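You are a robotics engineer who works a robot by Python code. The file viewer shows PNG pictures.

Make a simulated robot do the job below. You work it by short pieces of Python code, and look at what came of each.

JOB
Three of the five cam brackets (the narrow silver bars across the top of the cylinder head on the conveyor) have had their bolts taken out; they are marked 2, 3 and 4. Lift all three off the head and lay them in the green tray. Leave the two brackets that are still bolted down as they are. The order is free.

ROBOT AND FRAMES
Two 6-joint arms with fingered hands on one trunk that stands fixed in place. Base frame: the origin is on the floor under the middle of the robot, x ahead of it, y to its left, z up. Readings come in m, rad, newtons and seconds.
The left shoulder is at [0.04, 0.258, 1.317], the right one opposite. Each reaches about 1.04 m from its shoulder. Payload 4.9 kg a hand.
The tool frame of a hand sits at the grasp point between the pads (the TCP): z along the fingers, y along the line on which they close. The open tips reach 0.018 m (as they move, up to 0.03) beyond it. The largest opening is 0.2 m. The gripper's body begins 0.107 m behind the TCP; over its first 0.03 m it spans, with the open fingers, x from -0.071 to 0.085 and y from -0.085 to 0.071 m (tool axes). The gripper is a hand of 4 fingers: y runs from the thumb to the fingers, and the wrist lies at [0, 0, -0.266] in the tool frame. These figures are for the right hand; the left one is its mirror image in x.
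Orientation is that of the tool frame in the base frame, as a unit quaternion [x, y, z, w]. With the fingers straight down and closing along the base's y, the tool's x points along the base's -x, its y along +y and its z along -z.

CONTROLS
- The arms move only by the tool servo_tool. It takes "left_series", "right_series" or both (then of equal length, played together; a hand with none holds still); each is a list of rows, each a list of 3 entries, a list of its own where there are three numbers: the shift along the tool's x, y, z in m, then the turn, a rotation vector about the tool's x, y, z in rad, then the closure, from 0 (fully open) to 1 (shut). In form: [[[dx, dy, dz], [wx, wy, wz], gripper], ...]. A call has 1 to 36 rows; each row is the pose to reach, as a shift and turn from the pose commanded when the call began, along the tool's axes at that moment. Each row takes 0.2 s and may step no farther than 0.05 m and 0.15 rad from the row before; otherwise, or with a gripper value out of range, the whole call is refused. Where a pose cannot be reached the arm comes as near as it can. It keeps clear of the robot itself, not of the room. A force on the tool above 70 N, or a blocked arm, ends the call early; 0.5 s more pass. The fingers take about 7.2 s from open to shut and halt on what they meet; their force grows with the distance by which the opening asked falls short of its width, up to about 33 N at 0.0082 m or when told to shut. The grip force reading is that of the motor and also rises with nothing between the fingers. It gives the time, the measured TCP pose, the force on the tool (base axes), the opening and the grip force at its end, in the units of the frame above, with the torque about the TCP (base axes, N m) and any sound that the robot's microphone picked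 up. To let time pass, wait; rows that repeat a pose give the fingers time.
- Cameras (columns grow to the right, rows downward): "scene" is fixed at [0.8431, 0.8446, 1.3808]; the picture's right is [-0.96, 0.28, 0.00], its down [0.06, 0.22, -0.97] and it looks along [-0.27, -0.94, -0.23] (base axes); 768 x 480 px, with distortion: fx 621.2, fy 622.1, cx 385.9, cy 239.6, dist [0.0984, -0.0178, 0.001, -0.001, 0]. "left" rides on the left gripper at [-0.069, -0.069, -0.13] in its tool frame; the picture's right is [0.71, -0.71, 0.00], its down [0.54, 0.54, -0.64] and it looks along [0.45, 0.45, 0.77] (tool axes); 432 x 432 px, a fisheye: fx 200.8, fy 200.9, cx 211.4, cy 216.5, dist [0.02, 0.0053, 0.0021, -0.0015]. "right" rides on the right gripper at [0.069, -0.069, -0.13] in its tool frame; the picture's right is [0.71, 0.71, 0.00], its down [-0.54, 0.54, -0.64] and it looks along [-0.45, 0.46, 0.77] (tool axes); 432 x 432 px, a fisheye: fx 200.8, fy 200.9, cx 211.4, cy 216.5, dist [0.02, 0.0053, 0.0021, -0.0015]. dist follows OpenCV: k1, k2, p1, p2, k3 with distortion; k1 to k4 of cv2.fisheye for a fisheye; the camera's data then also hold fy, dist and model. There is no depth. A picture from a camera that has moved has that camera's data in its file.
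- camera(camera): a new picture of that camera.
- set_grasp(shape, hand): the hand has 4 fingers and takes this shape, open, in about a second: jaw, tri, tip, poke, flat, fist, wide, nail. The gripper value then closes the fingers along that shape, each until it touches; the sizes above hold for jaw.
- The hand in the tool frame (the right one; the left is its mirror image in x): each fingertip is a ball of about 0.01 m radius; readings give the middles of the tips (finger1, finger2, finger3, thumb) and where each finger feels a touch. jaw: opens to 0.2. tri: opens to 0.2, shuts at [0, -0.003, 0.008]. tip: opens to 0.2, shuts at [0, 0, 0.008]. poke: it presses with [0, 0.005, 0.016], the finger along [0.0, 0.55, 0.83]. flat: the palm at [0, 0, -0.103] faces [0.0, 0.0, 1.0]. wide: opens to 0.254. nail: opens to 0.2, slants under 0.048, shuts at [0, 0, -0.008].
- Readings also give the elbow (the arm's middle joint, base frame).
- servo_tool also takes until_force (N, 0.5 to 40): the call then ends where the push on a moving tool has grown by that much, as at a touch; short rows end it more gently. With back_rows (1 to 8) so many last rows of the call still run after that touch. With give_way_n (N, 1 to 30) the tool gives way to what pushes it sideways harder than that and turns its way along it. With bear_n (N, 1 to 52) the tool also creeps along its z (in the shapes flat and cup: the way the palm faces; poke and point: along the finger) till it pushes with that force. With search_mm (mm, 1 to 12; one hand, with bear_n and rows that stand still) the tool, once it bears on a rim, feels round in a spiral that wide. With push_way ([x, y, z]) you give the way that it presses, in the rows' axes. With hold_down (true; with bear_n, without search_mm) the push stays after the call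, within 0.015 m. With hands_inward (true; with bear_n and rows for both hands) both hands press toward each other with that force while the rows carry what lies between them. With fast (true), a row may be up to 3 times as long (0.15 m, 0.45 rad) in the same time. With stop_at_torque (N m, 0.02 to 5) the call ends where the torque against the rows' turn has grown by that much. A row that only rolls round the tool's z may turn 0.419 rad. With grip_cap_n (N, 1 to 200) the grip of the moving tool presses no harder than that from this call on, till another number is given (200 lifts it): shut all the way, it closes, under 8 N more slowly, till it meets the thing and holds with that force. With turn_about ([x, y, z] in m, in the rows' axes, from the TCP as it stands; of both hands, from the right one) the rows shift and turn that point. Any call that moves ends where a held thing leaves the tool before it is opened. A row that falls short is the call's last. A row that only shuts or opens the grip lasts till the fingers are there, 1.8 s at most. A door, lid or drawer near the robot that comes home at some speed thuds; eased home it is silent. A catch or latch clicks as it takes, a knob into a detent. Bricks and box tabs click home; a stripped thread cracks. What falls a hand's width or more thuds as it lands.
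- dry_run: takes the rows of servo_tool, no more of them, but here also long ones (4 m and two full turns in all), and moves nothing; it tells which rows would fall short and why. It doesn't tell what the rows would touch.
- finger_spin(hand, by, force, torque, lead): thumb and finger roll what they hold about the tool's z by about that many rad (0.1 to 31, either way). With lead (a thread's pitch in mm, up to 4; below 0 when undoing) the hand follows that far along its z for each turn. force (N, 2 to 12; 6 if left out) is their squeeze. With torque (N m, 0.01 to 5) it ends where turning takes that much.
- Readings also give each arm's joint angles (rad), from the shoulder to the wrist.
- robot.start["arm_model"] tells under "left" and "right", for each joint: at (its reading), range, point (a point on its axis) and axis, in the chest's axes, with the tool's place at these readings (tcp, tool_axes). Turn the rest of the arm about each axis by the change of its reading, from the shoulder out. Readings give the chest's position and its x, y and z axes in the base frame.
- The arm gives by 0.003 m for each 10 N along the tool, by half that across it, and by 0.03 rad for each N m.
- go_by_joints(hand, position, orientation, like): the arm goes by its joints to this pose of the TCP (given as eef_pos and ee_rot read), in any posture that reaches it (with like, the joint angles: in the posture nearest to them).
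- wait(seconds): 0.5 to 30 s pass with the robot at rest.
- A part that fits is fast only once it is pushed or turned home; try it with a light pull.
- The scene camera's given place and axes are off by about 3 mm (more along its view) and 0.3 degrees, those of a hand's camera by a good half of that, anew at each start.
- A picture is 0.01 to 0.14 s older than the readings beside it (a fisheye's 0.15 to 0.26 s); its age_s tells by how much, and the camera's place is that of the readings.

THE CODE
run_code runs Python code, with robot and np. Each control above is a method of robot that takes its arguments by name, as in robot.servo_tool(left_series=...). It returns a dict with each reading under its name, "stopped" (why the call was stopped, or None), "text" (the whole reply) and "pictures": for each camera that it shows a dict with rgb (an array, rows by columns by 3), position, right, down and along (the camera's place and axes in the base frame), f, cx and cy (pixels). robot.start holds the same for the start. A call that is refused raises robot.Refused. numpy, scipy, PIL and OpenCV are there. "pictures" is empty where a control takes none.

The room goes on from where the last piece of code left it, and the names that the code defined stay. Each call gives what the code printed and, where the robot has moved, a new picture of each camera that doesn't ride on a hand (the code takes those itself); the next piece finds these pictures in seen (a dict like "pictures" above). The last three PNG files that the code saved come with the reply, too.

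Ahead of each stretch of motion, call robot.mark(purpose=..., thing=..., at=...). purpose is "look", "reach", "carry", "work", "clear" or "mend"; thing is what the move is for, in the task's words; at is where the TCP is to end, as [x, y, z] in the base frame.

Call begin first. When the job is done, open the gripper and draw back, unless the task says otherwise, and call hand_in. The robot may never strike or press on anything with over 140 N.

Request:
begin()

```text
The code runs in /workdir/runs/start0.
time_s: 0.0
left_eef_pos: [0.4444, 0.4051, 1.2004]
left_ee_rot: [0.0, 1.0, 0.0, 0.0]
left_ft_force: [-0.3, 0.7, -0.5]
left_torque: [0.0, 0.01, -0.02]
left_grip_width: 0.1999
left_finger_force: 0.1
left_shape: jaw
left_fingertips: [[-0.1101, 0.0001, 0.0084], [0.0002, 0.1102, 0.0082], [0.1105, 0.0002, 0.0087], [0.0001, -0.1094, 0.0076]]
left_joint angles: [-0.024, 2.395, 0.0, 2.054, -1.222, 1.419, -1.63]
left_elbow: [0.0774, 0.5109, 1.5896]
right_eef_pos: [0.3886, -0.4428, 1.3488]
right_ee_rot: [0.247, 0.969, 0.0, 0.0]
right_ft_force: [-0.5, -0.6, 0.3]
right_torque: [-0.02, -0.01, 0.0]
right_grip_width: 0.1997
right_finger_force: 0.0
right_shape: jaw
right_fingertips: [[0.1083, -0.0003, 0.0074], [0.0002, 0.1093, 0.0078], [-0.1087, -0.0002, 0.0083], [0.0006, -0.1097, 0.0084]]
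right_joint angles: [0.278, 2.372, 0.0, 1.925, -1.361, 1.936, 1.688]
right_elbow: [-0.0013, -0.5175, 1.5829]
chest position: [-0.0008, 0.0001, 1.3163]
chest axes: [[1.0, 0.0, 0.0], [0.0, 1.0, 0.0], [0.0, 0.0, 1.0]]
at 0 s; pictures: scene
```

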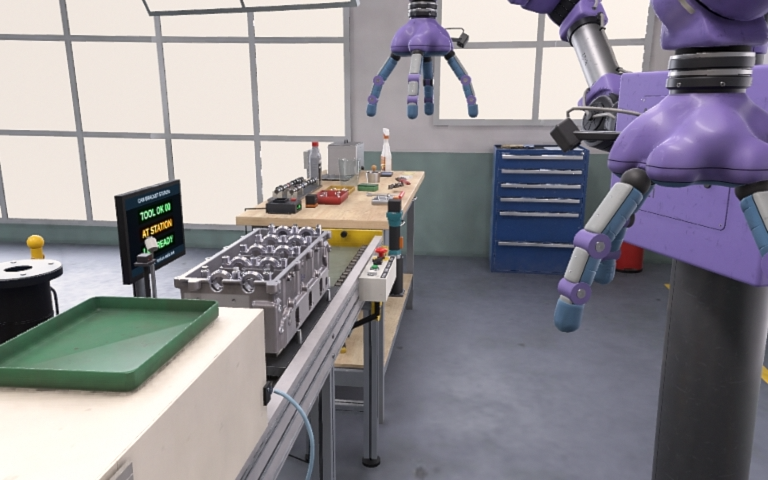

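```python
from PIL import Image
import cv2, json
print(robot.start.keys())
print(robot.start['arm_model'])
P={}
for c in ['scene','left','right']:
    r=robot.camera(camera=c)
    p=r['pictures'][c]; P[c]=p
    print(c,{k:v for k,v in p.items() if k!='rgb'})
    im=Image.fromarray(p['rgb'])
    if c=='scene':
        im=im.crop((0,160,450,480)).resize((1350,960),Image.LANCZOS)
    else: im=im.resize((864,864),Image.LANCZOS)
    im.save(c+'0.png')
```

```text
dict_keys(['stopped', 'text', 'time_s', 'left_eef_pos', 'left_ee_rot', 'left_ft_force', 'left_torque', 'left_grip_width', 'left_finger_force', 'left_shape', 'left_fingertips', 'left_joint angles', 'left_elbow', 'right_eef_pos', 'right_ee_rot', 'right_ft_force', 'right_torque', 'right_grip_width', 'right_finger_force', 'right_shape', 'right_fingertips', 'right_joint angles', 'right_elbow', 'chest position', 'chest axes', 'pictures', 'arm_model'])
{'left': {'at': [-0.02461, 2.39512, 0.0, 2.05443, -1.22225, 1.41965, -1.63084], 'range': [[-1.15192, 2.96706], [-0.40143, 2.56563], [0.0, 0.0], [0.03491, 2.51327], [-2.86234, 2.86234], [-2.86234, 2.86234], [-3.00197, 3.00197]], 'point': [[0.04, 0.1816, 0.0], [0.04, 0.2581, 0.0], [0.042, 0.3341, 0.0822], [0.0795, 0.5115, 0.273], [0.2068, 0.491, 0.2477], [0.444, 0.4056, 0.1495], [0.444, 0.4056, 0.0945]], 'axis': [[0.0, -1.0, 0.0], [0.9997, 0.0, -0.0246], [0.0, 0.0, 0.0], [-0.0167, 0.734, -0.6789], [-0.8766, 0.3158, 0.363], [-0.052, 0.8643, 0.5003], [-0.0001, -0.0001, 1.0]], 'slides': [False, False, False, False, False, False, False], 'tcp': [0.444, 0.4056, -0.1162], 'tool_axes': [[-1.0, 0.0, -0.0001], [0.0, 1.0, 0.0001], [0.0001, 0.0001, -1.0]]}, 'right': {'at': [0.27698, 2.37103, 0.0, 1.92492, -1.36223, 1.93522, 1.68686], 'range': [[-1.15192, 2.96706], [-0.40143, 2.56563], [0.0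, 0.0], [0.03491, 2.51327], [-2.86234, 2.86234], [-2.86234, 2.86234], [-3.00197, 3.00197]], 'point': [[0.04, -0.1817, 0.0], [0.04, -0.2581, 0.0], [0.018, -0.3361, 0.0773], [-0.0017, -0.518, 0.2665], [0.1267, -0.5087, 0.293], [0.3892, -0.4433, 0.2976], [0.3892, -0.4433, 0.2426]], 'axis': [[0.0, -1.0, 0.0], [-0.9619, 0.0, -0.2734], [0.0, 0.0, 0.0], [-0.1904, 0.7175, 0.67], [0.9702, 0.2416, 0.0171], [0.3244, 0.8029, -0.5001], [0.0, 0.0001, -1.0]], 'slides': [False, False, False, False, False, False, False], 'tcp': [0.3892, -0.4433, 0.0319], 'tool_axes': [[-0.8775, 0.4795, 0.0001], [0.4795, 0.8775, 0.0001], [0.0, 0.0001, -1.0]]}}
scene {'position': array([0.8431, 0.8446, 1.3808]), 'right': array([-0.9606,  0.2778,  0.    ]), 'down': array([ 0.0628,  0.217 , -0.9741]), 'along': array([-0.2706, -0.9358, -0.2259]), 'f': 621.2, 'cx': 385.9, 'cy': 239.6, 'fy': 622.1, 'dist': array([ 0.0984, -0.0178,  0.001 , -0.001 ,  0.    ]), 'model': 'radial', 'age_s': 0.13}
left {'position': array([0.5147, 0.3362, 1.3327]), 'right': array([-7.071e-01, -7.071e-01, -1.000e-04]), 'down': array([-0.5415,  0.5415,  0.643 ]), 'along': array([-0.4546,  0.4547, -0.7658]), 'f': 200.8, 'cx': 211.4, 'cy': 216.5, 'fy': 200.9, 'dist': array([ 0.02  ,  0.0053,  0.0021, -0.0015]), 'model': 'fisheye', 'age_s': 0.232}
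right {'position': array([ 0.2971, -0.4707,  1.4796]), 'right': array([-0.2815,  0.9596,  0.0018]), 'down': array([0.7352, 0.2146, 0.6431]), 'along': array([ 0.6167,  0.1823, -0.7659]), 'f': 200.8, 'cx': 211.4, 'cy': 216.5, 'fy': 200.9, 'dist': array([ 0.02  ,  0.0053,  0.0021, -0.0015]), 'model': 'fisheye', 'age_s': 0.234}
at 0 s; pictures: scene0.png, left0.png, right0.png
```

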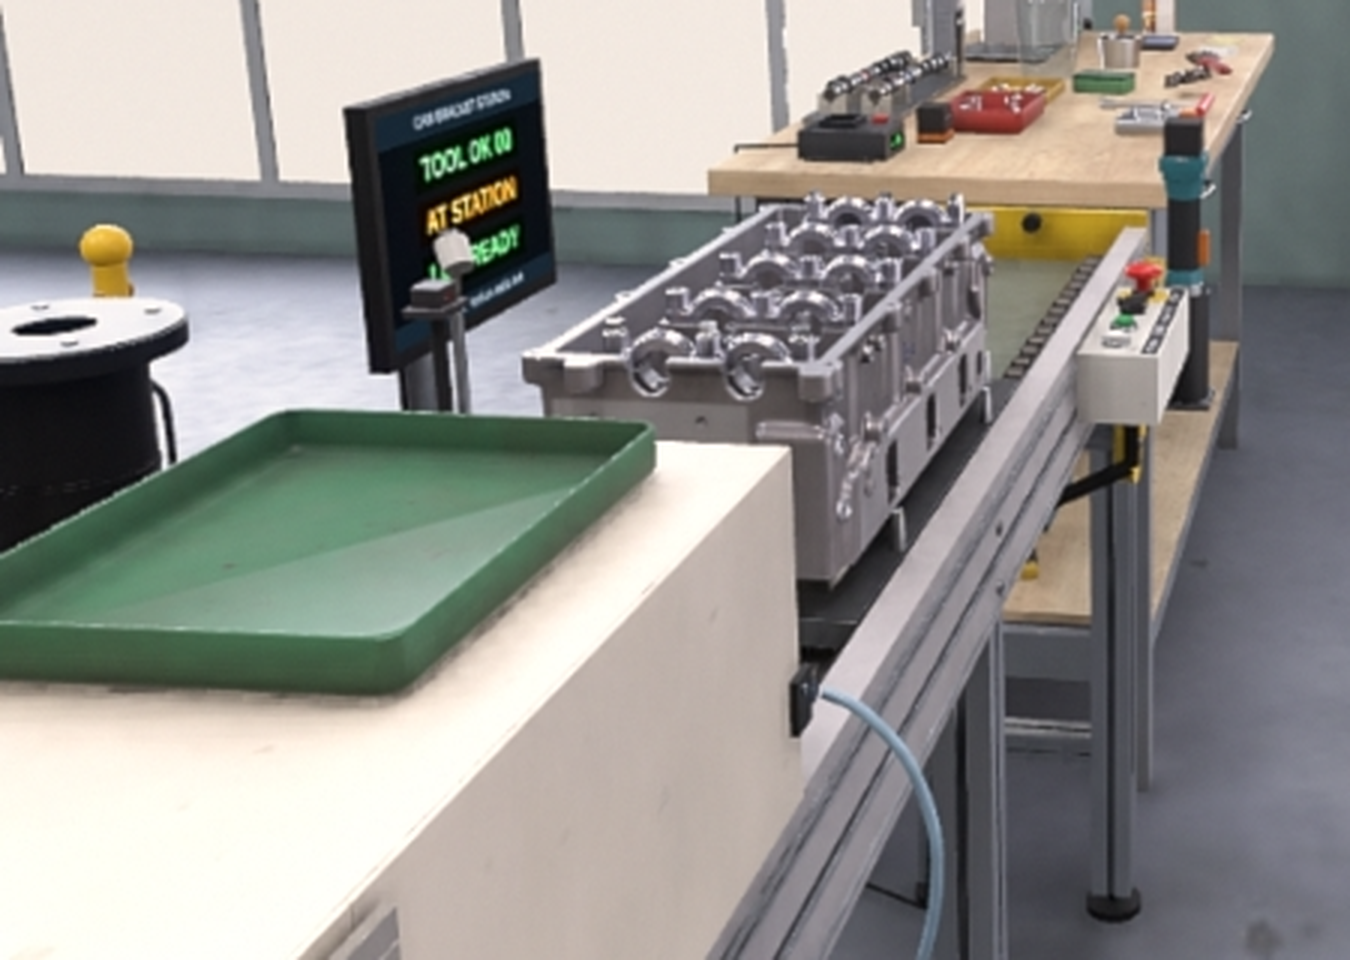

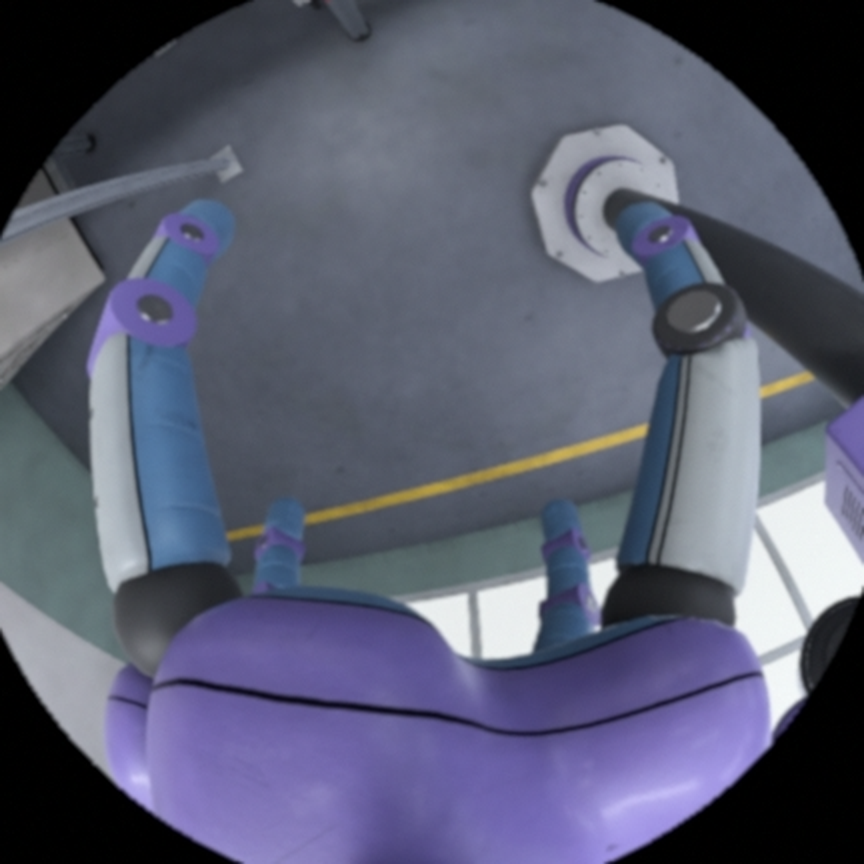

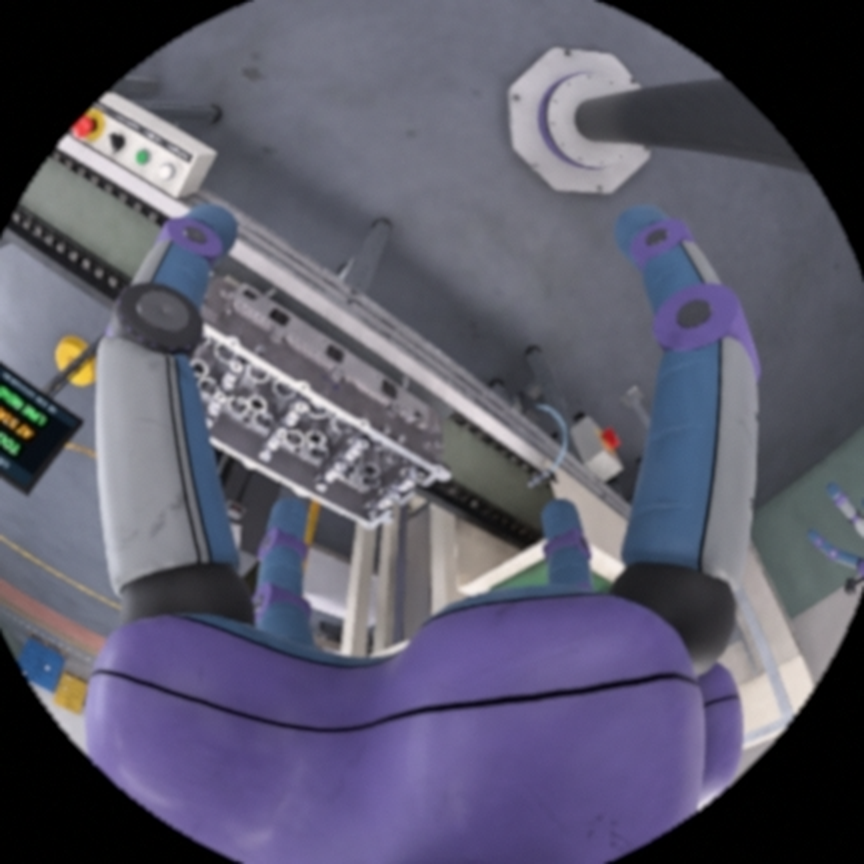

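```python
from scipy.spatial.transform import Rotation as Rot
def Kof(p): return np.array([[p['f'],0,p['cx']],[0,p['fy'],p['cy']],[0,0,1.]])
def Rof(p): return np.stack([p['right'],p['down'],p['along']],1)
def ray(p,u,v):
    pt=np.array([[[u,v]]],float)
    if p['model']=='fisheye':
        x=(u-p['cx'])/p['f']; y=(v-p['cy'])/p['fy']; rd=np.hypot(x,y); th=rd; k=p['dist']
        for _ in range(20): th=rd/(1+k[0]*th**2+k[1]*th**4+k[2]*th**6+k[3]*th**8)
        d=np.array([np.sin(th)*x/rd,np.sin(th)*y/rd,np.cos(th)])
    else:
        n=cv2.undistortPoints(pt,Kof(p),np.array(p['dist']))[0,0]; d=np.array([n[0],n[1],1.])
    d=Rof(p)@d
    return np.array(p['position']),d/np.linalg.norm(d)
def proj(p,X):
    X=np.asarray(X,float); sh=X.shape[:-1]
    c=(X.reshape(-1,3)-p['position'])@Rof(p)
    if p['model']=='fisheye':
        r=np.hypot(c[:,0],c[:,1])+1e-12; th=np.arctan2(r,c[:,2]); k=p['dist']
        rd=th*(1+k[0]*th**2+k[1]*th**4+k[2]*th**6+k[3]*th**8)
        x=c[:,0]/r*rd; y=c[:,1]/r*rd
    else:
        k1,k2,p1,p2,k3=p['dist']; a=c[:,0]/c[:,2]; b=c[:,1]/c[:,2]; r2=a*a+b*b
        s=1+k1*r2+k2*r2*r2+k3*r2**3
        x=a*s+2*p1*a*b+p2*(r2+2*a*a); y=b*s+p1*(r2+2*b*b)+2*p2*a*b
    return np.stack([x*p['f']+p['cx'],y*p['fy']+p['cy']],1).reshape(sh+(2,))
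def tri(rays):
    A=np.zeros((3,3));b=np.zeros(3)
    for o,d in rays:
        M=np.eye(3)-np.outer(d,d);A+=M;b+=M@o
    X=np.linalg.solve(A,b)
    return X,[float(np.linalg.norm(np.cross(X-o,d))) for o,d in rays]
def onz(p,u,v,z):
    o,d=ray(p,u,v); return o+d*(z-o[2])/d[2]
def ortho(p,z,xr,yr,res=0.0005,grid=0.02):
    # picture: up = +x, left = +y
    xs=np.arange(xr[1],xr[0],-res); ys=np.arange(yr[1],yr[0],-res)
    X=np.stack(list(np.meshgrid(xs,ys,indexing='ij'))+[np.full((len(xs),len(ys)),z)],-1)
    uv=proj(p,X).astype(np.float32)
    im=cv2.remap(p['rgb'],uv[...,0],uv[...,1],cv2.INTER_CUBIC).copy()
    if grid:
        for x in np.arange(np.ceil(xr[0]/grid)*grid,xr[1],grid):
            r=int(round((xr[1]-x)/res)); cv2.line(im,(0,r),(12,r),(255,255,0),1); cv2.putText(im,'%.2f'%x,(14,r+4),0,0.4,(255,255,0),1)
        for y in np.arange(np.ceil(yr[0]/grid)*grid,yr[1],grid):
            c=int(round((yr[1]-y)/res)); cv2.line(im,(c,0),(c,12),(255,255,0),1); cv2.putText(im,'%.2f'%y,(c-18,24),0,0.35,(255,255,0),1)
    return im
def crop(p,box,s,name):
    Image.fromarray(p['rgb']).crop(box).resize(((box[2]-box[0])*s,(box[3]-box[1])*s),Image.BICUBIC).save(name)
def avgpic(c,n=6):
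    ps=[robot.camera(camera=c)['pictures'][c] for _ in range(n)]
    q=dict(ps[-1]); q['rgb']=np.mean([x['rgb'].astype(float) for x in ps],0).round().astype(np.uint8); return q
np.set_printoptions(precision=4,suppress=True)
S0=avgpic('scene');R0=avgpic('right')
print(tri([ray(S0,274,282),ray(R0,222.5,236.5)]))
print(tri([ray(S0,177,278),ray(R0,186,263)]))
crop(S0,(165,210,345,360),7,'a.png');crop(R0,(85,125,245,285),7,'b.png')
```

```text
(array([ 0.7298, -0.3071,  1.0328]), [0.0023060670785110264, 0.0023060670785113127])
(array([ 0.9053, -0.3913,  1.0313]), [0.002628481037142929, 0.0026284810371428927])
at 0 s; pictures: a.png, b.png
```

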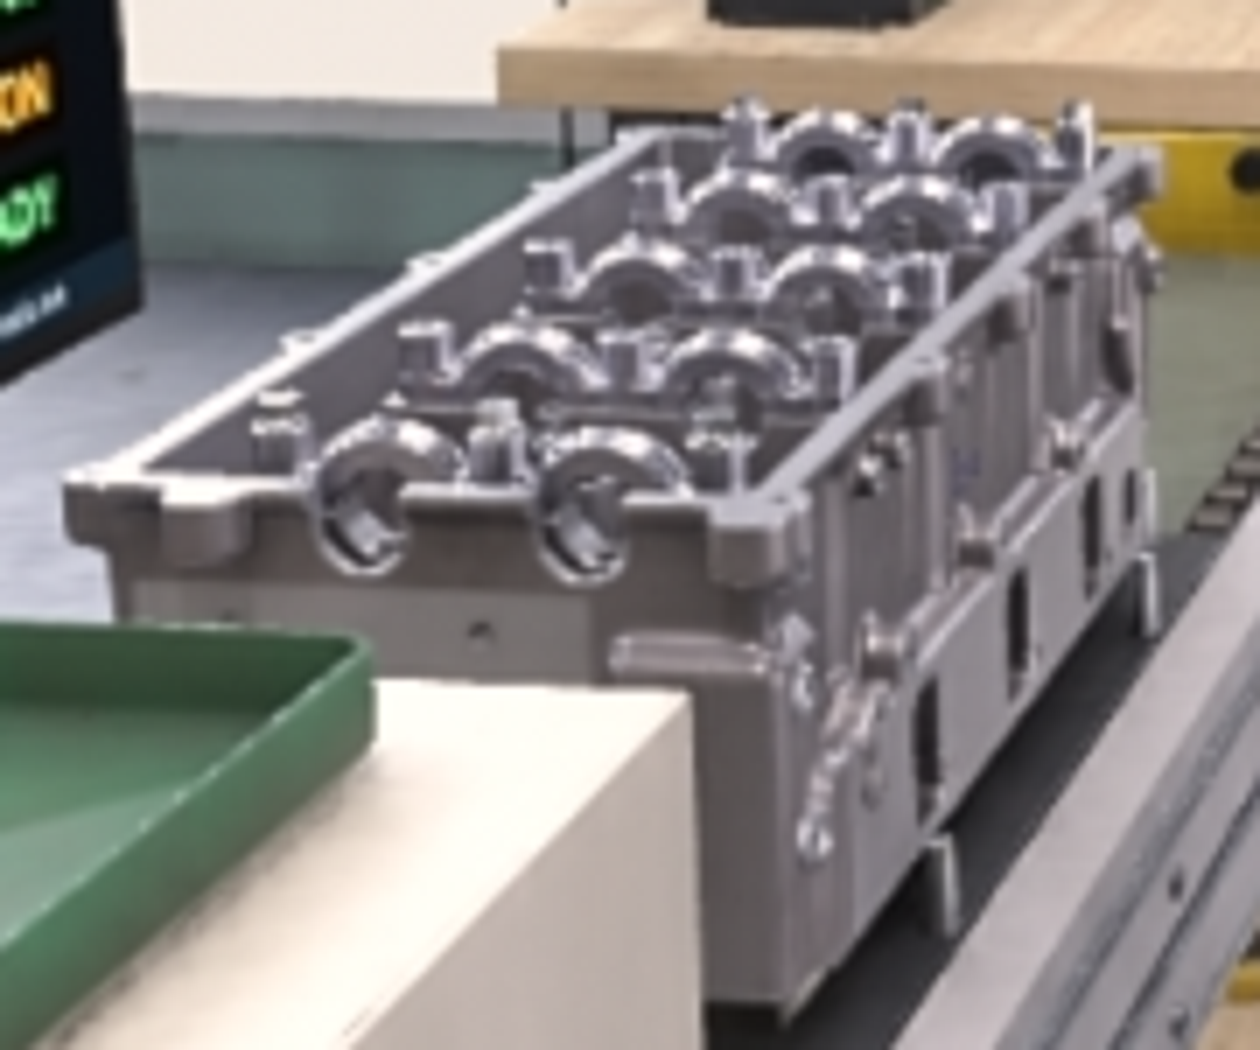

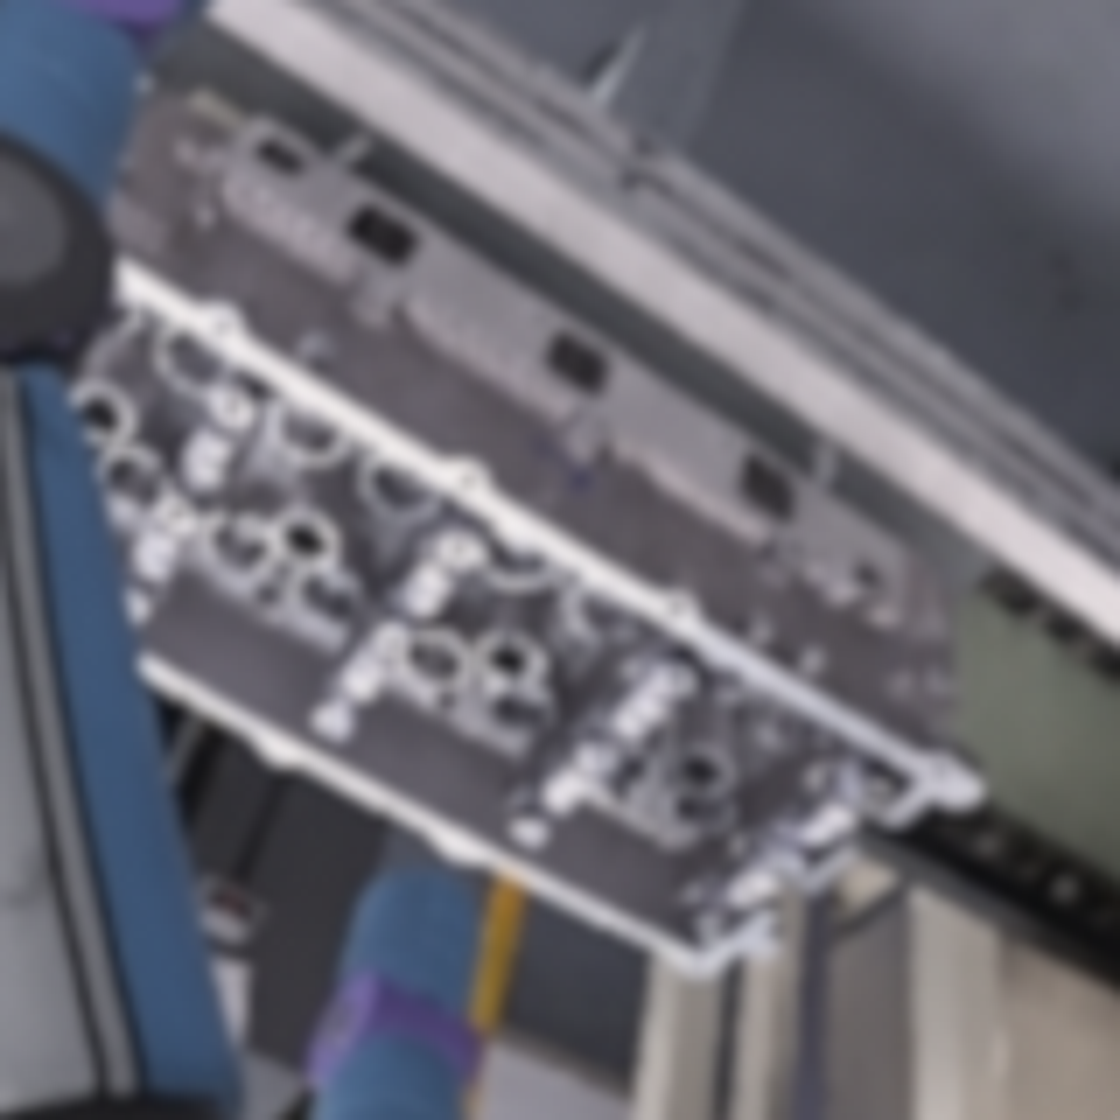

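```python
def cp(box,s,X,Y): return (box[0]+(X+.5)/s-.5, box[1]+(Y+.5)/s-.5)
bs=(165,210);br=(85,125)
sp=[[(425,330),(627,336),(830,342)],[(548,245),(735,250),(922,258)],[(652,176),(827,180),(1005,186)]]
rp=[[(530,830),(597,760),(672,680)],[(333,720),(390,640),(462,550)],[(130,605),(175,515),(232,408)]]
B0=[]
for a,b in zip(sp,rp):
    row=[]
    for s_,r_ in zip(a,b):
        X,e=tri([ray(S0,*cp(bs,7,*s_)),ray(R0,*cp(br,7,*r_))]); row.append(X); print(X,e[0])
    B0.append(row); d=row[0]-row[2]; print(' len',np.linalg.norm(d),'yaw',np.degrees(np.arctan2(d[1],d[0])))
B0=np.array(B0)
Image.fromarray(ortho(R0,1.045,(0.45,1.1),(-0.9,0.3),0.001,0.05)).save('a.png')
crop(R0,(215,215,432,400),5,'b.png');crop(S0,(0,280,300,480),4,'c.png')
```

```text
[ 0.8117 -0.4967  1.0407] 0.0023788232361724665
[ 0.7538 -0.4719  1.0412] 0.0018242084211461788
[ 0.6959 -0.4479  1.0416] 0.0012401094047720666
 len 0.12561662551561753 yaw -22.838894789841238
[ 0.7684 -0.5948  1.041 ] 0.00354745242749737
[ 0.7106 -0.5699  1.0417] 0.002956976936306115
[ 0.6535 -0.543   1.0419] 0.002485285792975503
 len 0.12606319791208284 yaw -24.297688241703543
[ 0.7268 -0.6926  1.0408] 0.0034225401233531835
[ 0.6689 -0.6673  1.0418] 0.002774707807781016
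[ 0.6102 -0.6415  1.0418] 0.0026448408629372033
 len 0.12725005485189367 yaw -23.65278970161041
at 0 s; pictures: a.png, b.png, c.png
```

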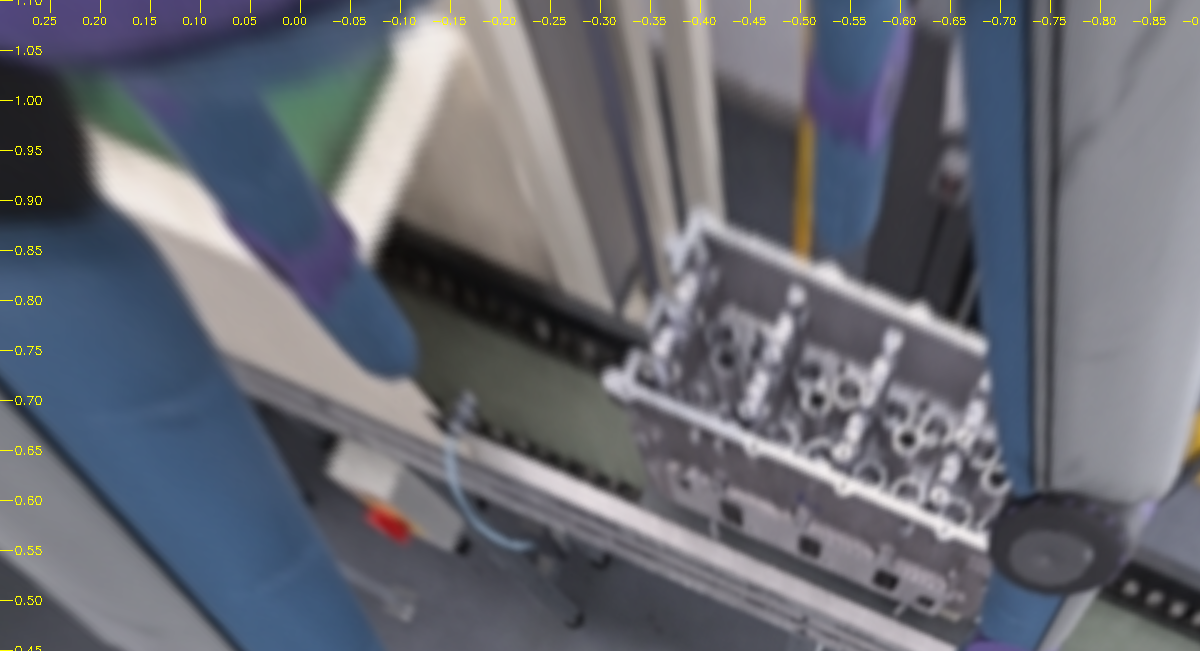

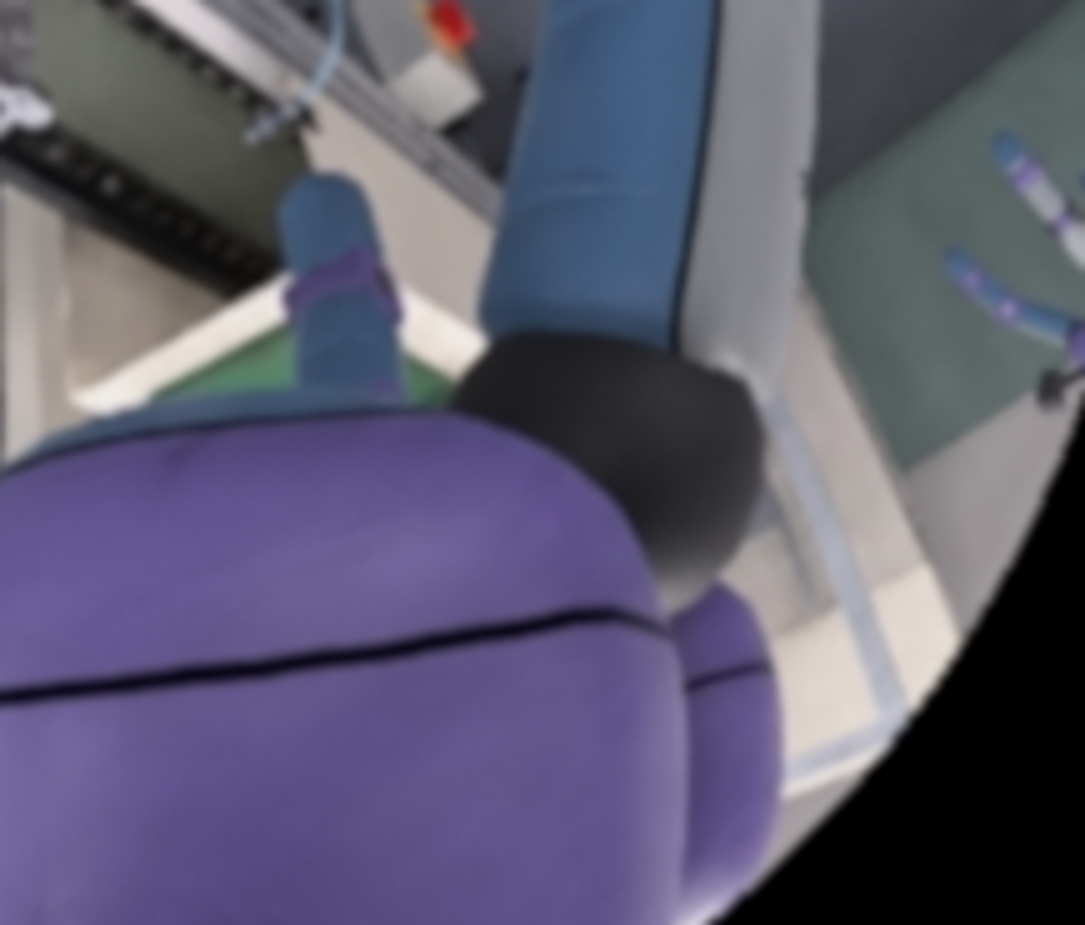

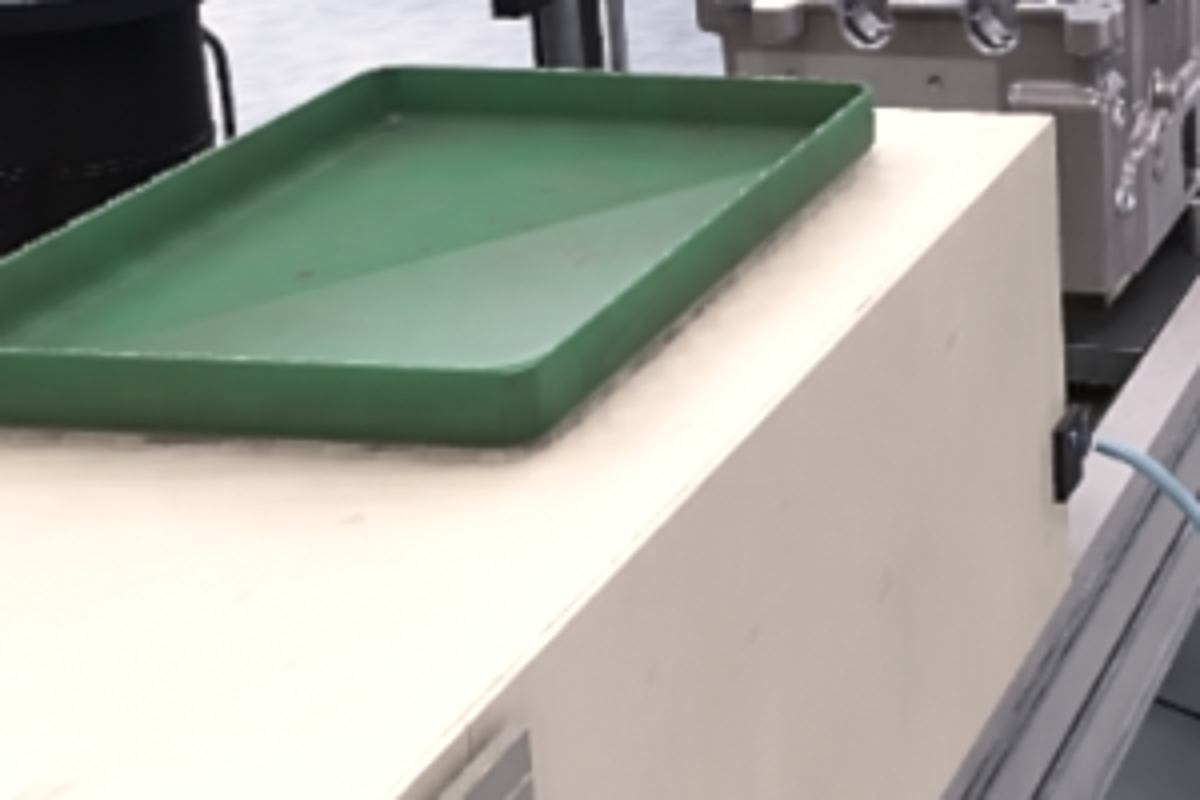

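```python
for z in [1.05,1.08,1.1,1.12,1.14]:
    print('z',z)
    print(' scene corner',onz(S0,*cp((0,280),4,1053,116),z),'edge',onz(S0,*cp((0,280),4,400,795),z))
    a=[onz(R0,*cp((215,215),5,*q),z) for q in [(75,394),(283,275),(400,270),(482,335)]]
    d1=(a[1]-a[0])[:2];d2=(a[3]-a[2])[:2]
    t=np.linalg.solve(np.stack([d1,-d2],1),(a[2]-a[0])[:2])
    print(' right corner',a[0][:2]+t[0]*d1,a)
```

```text
z 1.05
 scene corner [ 0.7691 -0.1146  1.05  ] edge [0.945  0.2934 1.05  ]
 right corner [ 0.773  -0.0466] [array([ 1.0477, -0.1656,  1.05  ]), array([ 0.8341, -0.0731,  1.05  ]), array([0.809 , 0.0235, 1.05  ]), array([0.8865, 0.1741, 1.05  ])]
z 1.08
 scene corner [ 0.7758 -0.0276  1.08  ] edge [0.9358 0.3434 1.08  ]
 right corner [ 0.7398 -0.0762] [array([ 0.9953, -0.1869,  1.08  ]), array([ 0.7966, -0.1008,  1.08  ]), array([ 0.7733, -0.0111,  1.08  ]), array([0.8453, 0.1291, 1.08  ])]
z 1.1
 scene corner [0.7803 0.0304 1.1   ] edge [0.9296 0.3767 1.1   ]
 right corner [ 0.7176 -0.096 ] [array([ 0.9603, -0.2011,  1.1   ]), array([ 0.7716, -0.1193,  1.1   ]), array([ 0.7495, -0.0341,  1.1   ]), array([0.8179, 0.0991, 1.1   ])]
z 1.12
 scene corner [0.7848 0.0884 1.12  ] edge [0.9235 0.41   1.12  ]
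 right corner [ 0.6955 -0.1157] [array([ 0.9254, -0.2153,  1.12  ]), array([ 0.7466, -0.1378,  1.12  ]), array([ 0.7256, -0.0571,  1.12  ]), array([0.7904, 0.069 , 1.12  ])]
z 1.14
 scene corner [0.7893 0.1464 1.14  ] edge [0.9173 0.4434 1.14  ]
 right corner [ 0.6733 -0.1355] [array([ 0.8904, -0.2295,  1.14  ]), array([ 0.7216, -0.1564,  1.14  ]), array([ 0.7018, -0.0801,  1.14  ]), array([0.763, 0.039, 1.14 ])]
at 0 s; pictures: none, as the robot has not moved
```

```python
for z in [1.058,1.064]:
    print('bottom', onz(S0,*cp((0,280),4,530,443),z), onz(S0,*cp((0,280),4,874,148),z))
    for h in [0.02,0.025]:
        print(' rim',h,[onz(S0,*cp((0,280),4,*q),z+h) for q in [(535,372),(872,82),(375,64),(0,350),(0,260)]])
def Rdown(yaw,tilt=0,tdir=0):
    # yaw: turn about base z from the straight-down pose; tilt: fingers lean toward base direction tdir
    R=Rot.from_euler('z',yaw)*Rot.from_quat([0,1,0,0])
    ax=np.array([np.sin(tdir),-np.cos(tdir),0])
    return Rot.from_rotvec(ax*tilt)*R
p0=np.array(robot.start['right_eef_pos']);R0q=Rot.from_quat(robot.start['right_ee_rot'])
print((R0q*Rdown(0).inv()).as_rotvec(degrees=True))
def row(pc,Rc,p,R,g): return [list(map(float,Rc.inv().apply(np.array(p)-pc))),list(map(float,(Rc.inv()*R).as_rotvec())),float(g)]
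yaw=np.radians(-23.5)
for p in [[0.754,-0.472,1.03],[0.711,-0.57,1.03],[0.669,-0.667,1.03],[0.754,-0.472,1.16],[0.88,0.0,1.08],[0.9,0.05,1.08]]:
    r=robot.dry_run(right_series=[row(p0,R0q,p,Rdown(yaw),0)])
    print(p,r['text'])
```

```text
bottom [0.9337 0.1412 1.058 ] [ 0.8376 -0.0748  1.058 ]
 rim 0.02 [array([0.9312, 0.1395, 1.078 ]), array([ 0.8368, -0.0923,  1.078 ]), array([ 1.0155, -0.1708,  1.078 ]), array([1.0727, 0.0771, 1.078 ]), array([1.0917, 0.0035, 1.078 ])]
 rim 0.025 [array([0.9297, 0.1511, 1.083 ]), array([ 0.8369, -0.0769,  1.083 ]), array([ 1.0127, -0.154 ,  1.083 ]), array([1.0689, 0.0897, 1.083 ]), array([1.0876, 0.0174, 1.083 ])]
bottom [0.932  0.1542 1.064 ] [ 0.8377 -0.0577  1.064 ]
 rim 0.02 [array([0.9294, 0.1534, 1.084 ]), array([ 0.8369, -0.0738,  1.084 ]), array([ 1.0121, -0.1507,  1.084 ]), array([1.0682, 0.0923, 1.084 ]), array([1.0867, 0.0202, 1.084 ])]
 rim 0.025 [array([0.928 , 0.1651, 1.089 ]), array([ 0.837 , -0.0583,  1.089 ]), array([ 1.0092, -0.1339,  1.089 ]), array([1.0644, 0.1049, 1.089 ]), array([1.0826, 0.0341, 1.089 ])]
[  0.       0.     -28.6006]
[0.754, -0.472, 1.03] right hand would fall short: row 1 (row 1: joint 2 at its end (1 is at the shoulder); short by 0.281 m and 0.052 rad; another posture of the arm reaches the last pose)
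right fingertips at the last pose, as now bent (base frame): [[0.655, -0.429, 1.022], [0.798, -0.373, 1.022], [0.855, -0.516, 1.022], [0.711, -0.574, 1.022]]
[0.711, -0.57, 1.03] right hand would fall short: row 1 (row 1: joint 2 at its end (1 is at the shoulder); short by 0.118 m and 0.017 rad; another posture of the arm reaches the last pose)
right fingertips at the last pose, as now bent (base frame): [[0.612, -0.527, 1.022], [0.755, -0.471, 1.022], [0.811, -0.614, 1.022], [0.668, -0.672, 1.022]]
[0.669, -0.667, 1.03] right hand would fall short: row 1 (row 1: joint 1 at its end (1 is at the shoulder); short by 0.005 m and 0.0 rad; another posture of the arm reaches the last pose)
right fingertips at the last pose, as now bent (base frame): [[0.569, -0.624, 1.022], [0.713, -0.568, 1.022], [0.769, -0.711, 1.022], [0.625, -0.769, 1.022]]
[0.754, -0.472, 1.16] right hand would fall short: row 1 (row 1: joint 2 at its end (1 is at the shoulder); short by 0.272 m and 0.07 rad; another posture of the arm reaches the last pose)
right fingertips at the last pose, as now bent (base frame): [[0.655, -0.429, 1.152], [0.798, -0.373, 1.152], [0.855, -0.516, 1.152], [0.711, -0.574, 1.152]]
[0.88, 0.0, 1.08] right hand would fall short: row 1 (row 1: joint 2 at its end (1 is at the shoulder); short by 0.655 m and 0.07 rad; no clear posture reaches the last pose from here)
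right fingertips at the last pose, as now bent (base frame): [[0.781, 0.043, 1.072], [0.925, 0.099, 1.072], [0.981, -0.045, 1.072], [0.837, -0.102, 1.072]]
[0.9, 0.05, 1.08] right hand would fall short: row 1 (row 1: joint 2 at its end (1 is at the shoulder); short by 0.701 m and 0.07 rad; no clear posture reaches the last pose from here)
right fingertips at the last pose, as now bent (base frame): [[0.801, 0.093, 1.072], [0.945, 0.149, 1.072], [1.001, 0.006, 1.072], [0.857, -0.052, 1.072]]
at 0 s; pictures: scene
```

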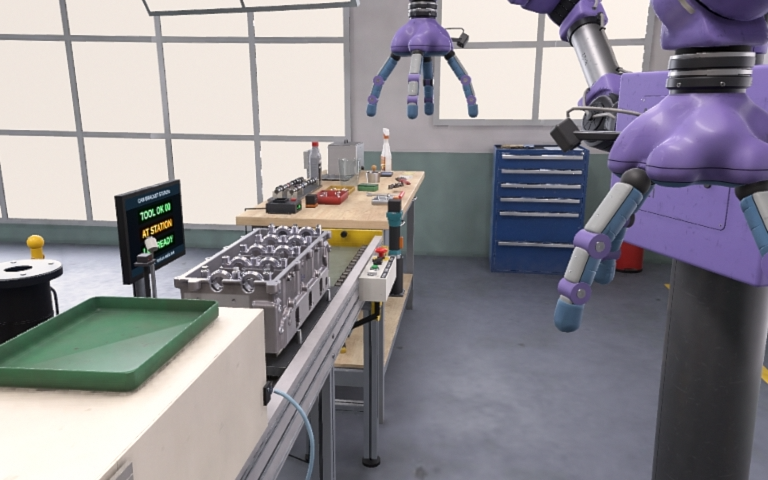

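```python
from scipy.optimize import least_squares
AM=robot.start['arm_model']; CH=np.array(robot.start['chest position'])
IDX=[0,1,3,4,5,6]
def fk(q,h='right',pts=False):
    m=AM[h]; R=np.eye(3); t=np.zeros(3); P_=[]
    for i in range(7):
        a=np.array(m['axis'][i]); p=np.array(m['point'][i]); P_.append(R@p+t+CH)
        if np.linalg.norm(a)<.5: continue
        Ri=Rot.from_rotvec(a/np.linalg.norm(a)*(q[i]-m['at'][i])).as_matrix()
        t=R@(p-Ri@p)+t; R=R@Ri
    pos=R@np.array(m['tcp'])+t+CH; Rt=R@np.array(m['tool_axes']).T
    return (pos,Rot.from_matrix(Rt),np.array(P_)) if pts else (pos,Rot.from_matrix(Rt))
def ik(p,R,q0,h='right'):
    rg=np.array(AM[h]['range'])[IDX]
    def full(x):
        q=np.zeros(7); q[IDX]=x; return q
    def f(x):
        a,b=fk(full(x),h); return np.r_[a-p,0.3*(b*R.inv()).as_rotvec()]
    s=least_squares(f,np.clip(np.array(q0)[IDX],rg[:,0]+1e-4,rg[:,1]-1e-4),bounds=(rg[:,0],rg[:,1]),max_nfev=60)
    return full(s.x),np.linalg.norm(s.fun)
def allik(p,R,h='right',n=30):
    rg=np.array(AM[h]['range']); out=[]; rs=np.random.RandomState(0)
    for _ in range(n):
        q,e=ik(p,R,rs.uniform(rg[:,0],rg[:,1]),h)
        if e<1e-3 and not any(np.abs(q-o).max()<0.05 for o in out): out.append(q)
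    return out
q0=np.array(robot.start['right_joint angles']); print(fk(q0,pts=True))
import time;t=time.time()
for nm,p,R in [('b2',[0.754,-0.472,1.04],Rdown(yaw)),('b4',[0.669,-0.667,1.04],Rdown(yaw)),('b2t',[0.754,-0.472,1.04],Rdown(yaw,0.6,yaw)),('tray',[0.93,-0.04,1.09],Rdown(0.25,0.7,0.25))]:
    print(nm)
    for q in allik(np.array(p),R,n=20): print('  ',q,fk(q,pts=True)[2][3])
print(time.time()-t)
```

```text
(array([ 0.3881, -0.4429,  1.3487]), Rotation.from_matrix(array([[-0.8767,  0.481 ,  0.    ],
                            [ 0.481 ,  0.8767,  0.0006],
                            [ 0.0003,  0.0005, -1.    ]])), array([[ 0.0392, -0.1816,  1.3163],
       [ 0.0392, -0.258 ,  1.3163],
       [ 0.0171, -0.3359,  1.3937],
       [-0.0028, -0.5176,  1.583 ],
       [ 0.1255, -0.5083,  1.6096],
       [ 0.388 , -0.443 ,  1.6144],
       [ 0.388 , -0.443 ,  1.5594]]))
b2
   [1.1751 0.3119 0.     0.7055 2.3329 2.4328 0.7979] [ 0.3795 -0.3725  1.2096]
   [ 1.1752  0.3119  0.      0.7055  1.0591 -2.4329 -0.4759] [ 0.3795 -0.3725  1.2096]
b4
   [1.1467 0.6155 0.     0.6564 2.5002 2.3752 0.5901] [ 0.3303 -0.4735  1.2208]
   [ 1.1467  0.6155  0.      0.6564  1.1434 -2.3752 -0.7666] [ 0.3303 -0.4734  1.2208]
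b2t
   [0.6392 0.3764 0.     1.5368 2.6425 1.9729 1.245 ] [ 0.2725 -0.3952  1.0573]
   [ 0.6393  0.3763  0.      1.5368  0.7957 -1.9729 -0.6017] [ 0.2725 -0.3951  1.0573]
tray
   [ 1.1642 -0.2546  0.      0.7049  2.6728  1.3954  1.1249] [ 0.3838 -0.164   1.2035]
   [ 1.1642 -0.2547  0.      0.7048  0.3253 -1.3954 -1.2225] [ 0.3838 -0.164   1.2035]
2.080087900161743
at 0 s; pictures: none, as the robot has not moved
```

```python
gy=yaw-np.pi/4   # diagonal grasp: the hand camera looks along the bracket
Rg=Rdown(gy)
print('cam offset',Rg.apply([0.069,-0.069,-0.13]))
for z in [1.04,1.12,1.18,1.24]:
  for p in [[0.754,-0.472,z],[0.669,-0.667,z]]:
    print(p,allik(np.array(p),Rg,n=12))
rad=np.radians(15)
for d,t in [(0.92,40),(0.955,50),(0.99,62)]:
    p=np.array([0.04+d*np.cos(rad),-0.258+d*np.sin(rad),1.09])
    print(p,t,allik(p,Rdown(rad-np.pi/2-np.pi/4,np.radians(t),rad),n=12))
ph=np.array([0.72,-0.50,1.18])
for qt in allik(ph,Rg,n=20):
    print('to',qt)
    for s in np.linspace(0,1,9):
        a,b,c=fk(q0+(qt-q0)*s,pts=True); print('   ',a,b.apply([0,0,1]),'elbow',c[3],'wrist',c[5])
print('monitor',tri([ray(S0,124,283),ray(R0,41,211)]),tri([ray(S0,116,195),ray(R0,14,247)]))
print('estop',tri([ray(S0,381,250),ray(R0,42,63)]))
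```

```text
cam offset [-0.0895  0.0389  0.13  ]
[0.754, -0.472, 1.04] [array([1.1753, 0.3119, 0.    , 0.7053, 2.333 , 2.4327, 1.5833]), array([ 1.1753,  0.3118,  0.    ,  0.7053,  1.0589, -2.4327,  0.3094])]
[0.669, -0.667, 1.04] [array([1.1468, 0.6155, 0.    , 0.6562, 2.5002, 2.375 , 1.3756]), array([ 1.1468,  0.6154,  0.    ,  0.6562,  1.1432, -2.3751,  0.0187])]
[0.754, -0.472, 1.12] [array([1.3042, 0.3086, 0.    , 0.6737, 2.1357, 2.6355, 1.4099]), array([ 1.3042,  0.3085,  0.    ,  0.6736,  1.1813, -2.6355,  0.4556])]
[0.669, -0.667, 1.12] [array([1.2961, 0.6083, 0.    , 0.6214, 2.2726, 2.5672, 1.2027]), array([ 1.2961,  0.6082,  0.    ,  0.6214,  1.2058, -2.5673,  0.136 ])]
[0.754, -0.472, 1.18] [array([1.4356, 0.3004, 0.    , 0.5836, 2.006 , 2.7351, 1.3079]), array([ 1.4357,  0.3003,  0.    ,  0.5835,  1.2244, -2.7351,  0.5263])]
[0.669, -0.667, 1.18] [array([-1.0492,  2.5514,  0.    ,  0.5188, -0.8499,  1.8127,  1.6922]), array([-1.0492,  2.5514,  0.    ,  0.5188, -2.8548, -1.8127, -0.3126]), array([1.4546, 0.5902, 0.    , 0.519 , 2.1109, 2.6449, 1.1066]), array([ 1.4546,  0.5902,  0.    ,  0.519 ,  1.1724, -2.6448,  0.1681])]
[0.754, -0.472, 1.24] [array([1.6299, 0.2871, 0.    , 0.3722, 2.0052, 2.6642, 1.3539]), array([ 1.63  ,  0.287 ,  0.    ,  0.3721,  1.0997, -2.6642,  0.4484])]
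[0.669, -0.667, 1.24] [array([1.76  , 0.5587, 0.    , 0.1698, 2.0978, 2.4389, 1.243 ]), array([ 1.7599,  0.5587,  0.    ,  0.1698,  0.833 , -2.439 , -0.0218])]
[ 0.9287 -0.0199  1.09  ] 40 [array([ 1.1846, -0.278 ,  0.    ,  0.6633,  0.3051, -1.3731,  1.1385])]
[ 0.9625 -0.0108  1.09  ] 50 [array([ 1.1633, -0.2751,  0.    ,  0.6196,  0.2126, -1.0805,  1.0365])]
[ 0.9963 -0.0018  1.09  ] 62 [array([ 1.1633, -0.2685,  0.    ,  0.5044,  0.1142, -0.695 ,  0.9186])]
monitor (array([ 1.1063, -1.262 ,  0.7795]), [0.007612035287553391, 0.00761203528755352]) (array([ 1.1039, -1.2542,  1.0646]), [0.0084175576534887, 0.008417557653488715])
estop (array([ 0.3191, -1.0136,  0.8979]), [0.003059532127629999, 0.0030595321276300977])
at 0 s; pictures: none, as the robot has not moved
```

```python
qb=np.array([1.3,0.31,0,0.67,1.18,-2.63,0.45])
for xy in [(0.754,-0.472),(0.711,-0.57),(0.669,-0.667)]:
    for z in [1.04,1.08,1.12,1.15,1.18,1.21]:
        print(xy,z,*ik(np.array([*xy,z]),Rg,qb))
ph=np.array([0.754,-0.472,1.19])
qt,e=ik(ph,Rg,qb)
for s in np.linspace(0,1,11):
    a,b,c=fk(q0+(qt-q0)*s,pts=True); print('   ',a,b.apply([0,0,1]),'elbow',c[3],'wrist',c[5])
print(robot.dry_run(right_series=[row(p0,R0q,ph,Rg,0)])['text'])
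```

```text
(0.754, -0.472) 1.04 [ 1.1753  0.3118  0.      0.7053  1.0589 -2.4327  0.3094] 2.058571090017833e-08
(0.754, -0.472) 1.08 [ 1.2339  0.3113  0.      0.7004  1.1242 -2.5393  0.3851] 5.475735283596008e-12
(0.754, -0.472) 1.12 [ 1.3042  0.3085  0.      0.6736  1.1813 -2.6355  0.4556] 1.2207510867125022e-08
(0.754, -0.472) 1.15 [ 1.3654  0.305   0.      0.6374  1.2128 -2.6954  0.4996] 9.811277900515704e-09
(0.754, -0.472) 1.18 [ 1.4357  0.3003  0.      0.5835  1.2244 -2.7351  0.5263] 8.415954016275532e-14
(0.754, -0.472) 1.21 [ 1.519   0.2944  0.      0.5042  1.1985 -2.737   0.5196] 2.783693921371532e-10
(0.711, -0.57) 1.04 [ 1.1222  0.4728  0.      0.7561  1.1739 -2.4711  0.2275] 1.2525923399364512e-11
(0.711, -0.57) 1.08 [ 1.1844  0.4719  0.      0.7516  1.2404 -2.587   0.3096] 1.0602646712328083e-15
(0.711, -0.57) 1.12 [ 1.2582  0.4675  0.      0.7271  1.302  -2.6989  0.3911] 1.3304836016981236e-13
(0.711, -0.57) 1.15 [ 1.3216  0.462   0.      0.6942  1.341  -2.7768  0.4484] 6.275663156248111e-11
(0.711, -0.57) 1.18 [ 1.3931  0.4546  0.      0.6463  1.3646 -2.8409  0.494 ] 3.6181826198093906e-10
(0.711, -0.57) 1.21 [ 1.4776  0.445   0.      0.5743  1.3424 -2.8623  0.4995] 0.00028419374746085506
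(0.669, -0.667) 1.04 [ 1.1468  0.6154  0.      0.6562  1.1432 -2.3751  0.0187] 1.303855304604028e-12
(0.669, -0.667) 1.08 [ 1.2138  0.6143  0.      0.6508  1.1835 -2.4778  0.0827] 3.5356775174776708e-09
(0.669, -0.667) 1.12 [ 1.2961  0.6082  0.      0.6214  1.2058 -2.5673  0.136 ] 2.2986789144377856e-08
(0.669, -0.667) 1.15 [ 1.369   0.6005  0.      0.5809  1.2034 -2.6186  0.1628] 3.225814067993043e-12
(0.669, -0.667) 1.18 [ 1.4546  0.5902  0.      0.519   1.1724 -2.6448  0.1681] 5.901417740706759e-11
(0.669, -0.667) 1.21 [ 1.5614  0.577   0.      0.421   1.0897 -2.6239  0.1339] 9.812495471991722e-14
    [ 0.3881 -0.4429  1.3487] [ 0.      0.0006 -1.    ] elbow [-0.0028 -0.5176  1.583 ] wrist [ 0.388  -0.443   1.6144]
    [ 0.5003 -0.4371  1.4341] [ 0.508   0.3217 -0.799 ] elbow [-0.0112 -0.5673  1.5216] wrist [ 0.3653 -0.5225  1.6464]
    [ 0.5687 -0.4769  1.5821] [ 0.8385  0.4782 -0.2612] elbow [-0.0015 -0.6036  1.4549] wrist [ 0.3459 -0.6039  1.6515]
    [ 0.5754 -0.5967  1.7211] [0.8885 0.3097 0.3386] elbow [ 0.0263 -0.6252  1.3893] wrist [ 0.3393 -0.6789  1.6311]
    [ 0.5493 -0.7752  1.7667] [ 0.7381 -0.1368  0.6607] elbow [ 0.0703 -0.631   1.331 ] wrist [ 0.3532 -0.7389  1.5911]
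    [ 0.5432 -0.9397  1.6846] [ 0.5716 -0.6173  0.5405] elbow [ 0.1269 -0.6208  1.2852] wrist [ 0.3913 -0.7757  1.541 ]
    [ 0.5875 -1.0104  1.5145] [ 0.5077 -0.8572  0.0866] elbow [ 0.1907 -0.5951  1.2557] wrist [ 0.4526 -0.7827  1.4915]
    [ 0.6652 -0.9537  1.3376] [ 0.5055 -0.7456 -0.4342] elbow [ 0.2558 -0.555   1.2444] wrist [ 0.5309 -0.7556  1.453 ]
    [ 0.7314 -0.8011  1.2195] [ 0.4355 -0.4066 -0.8031] elbow [ 0.3158 -0.5021  1.2514] wrist [ 0.6157 -0.693   1.4329]
    [ 0.7573 -0.6219  1.1776] [ 0.2369 -0.0942 -0.967 ] elbow [ 0.3646 -0.4388  1.2746] wrist [ 0.6944 -0.5968  1.4345]
    [ 0.754 -0.472  1.19 ] [ 0. -0. -1.] elbow [ 0.3973 -0.3677  1.31  ] wrist [ 0.754  -0.472   1.4557]
right hand would fall short: row 1 (row 1: joint 2 at its end (1 is at the shoulder); short by 0.273 m and 0.471 rad; another posture of the arm reaches the last pose)
right fingertips at the last pose, as now bent (base frame): [[0.715, -0.371, 1.182], [0.856, -0.433, 1.182], [0.794, -0.574, 1.182], [0.652, -0.513, 1.182]]
at 0 s; pictures: scene
```

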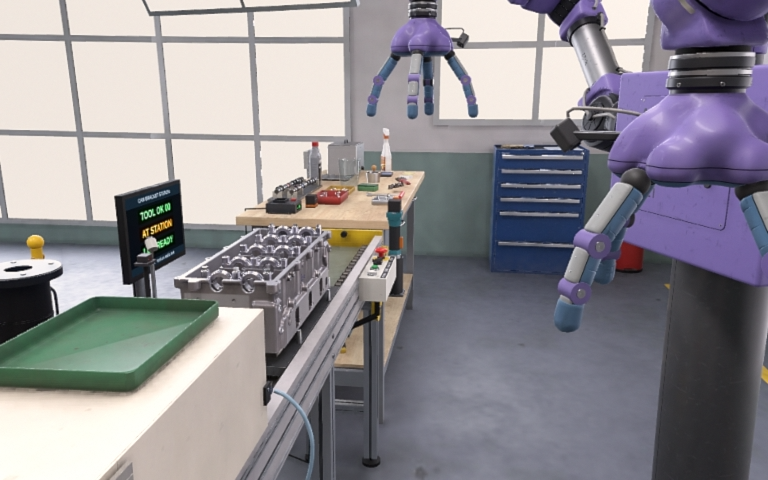

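```python
crop(S0,(100,0,520,140),3,'a.png')
```

```text
at 0 s; pictures: a.png
```

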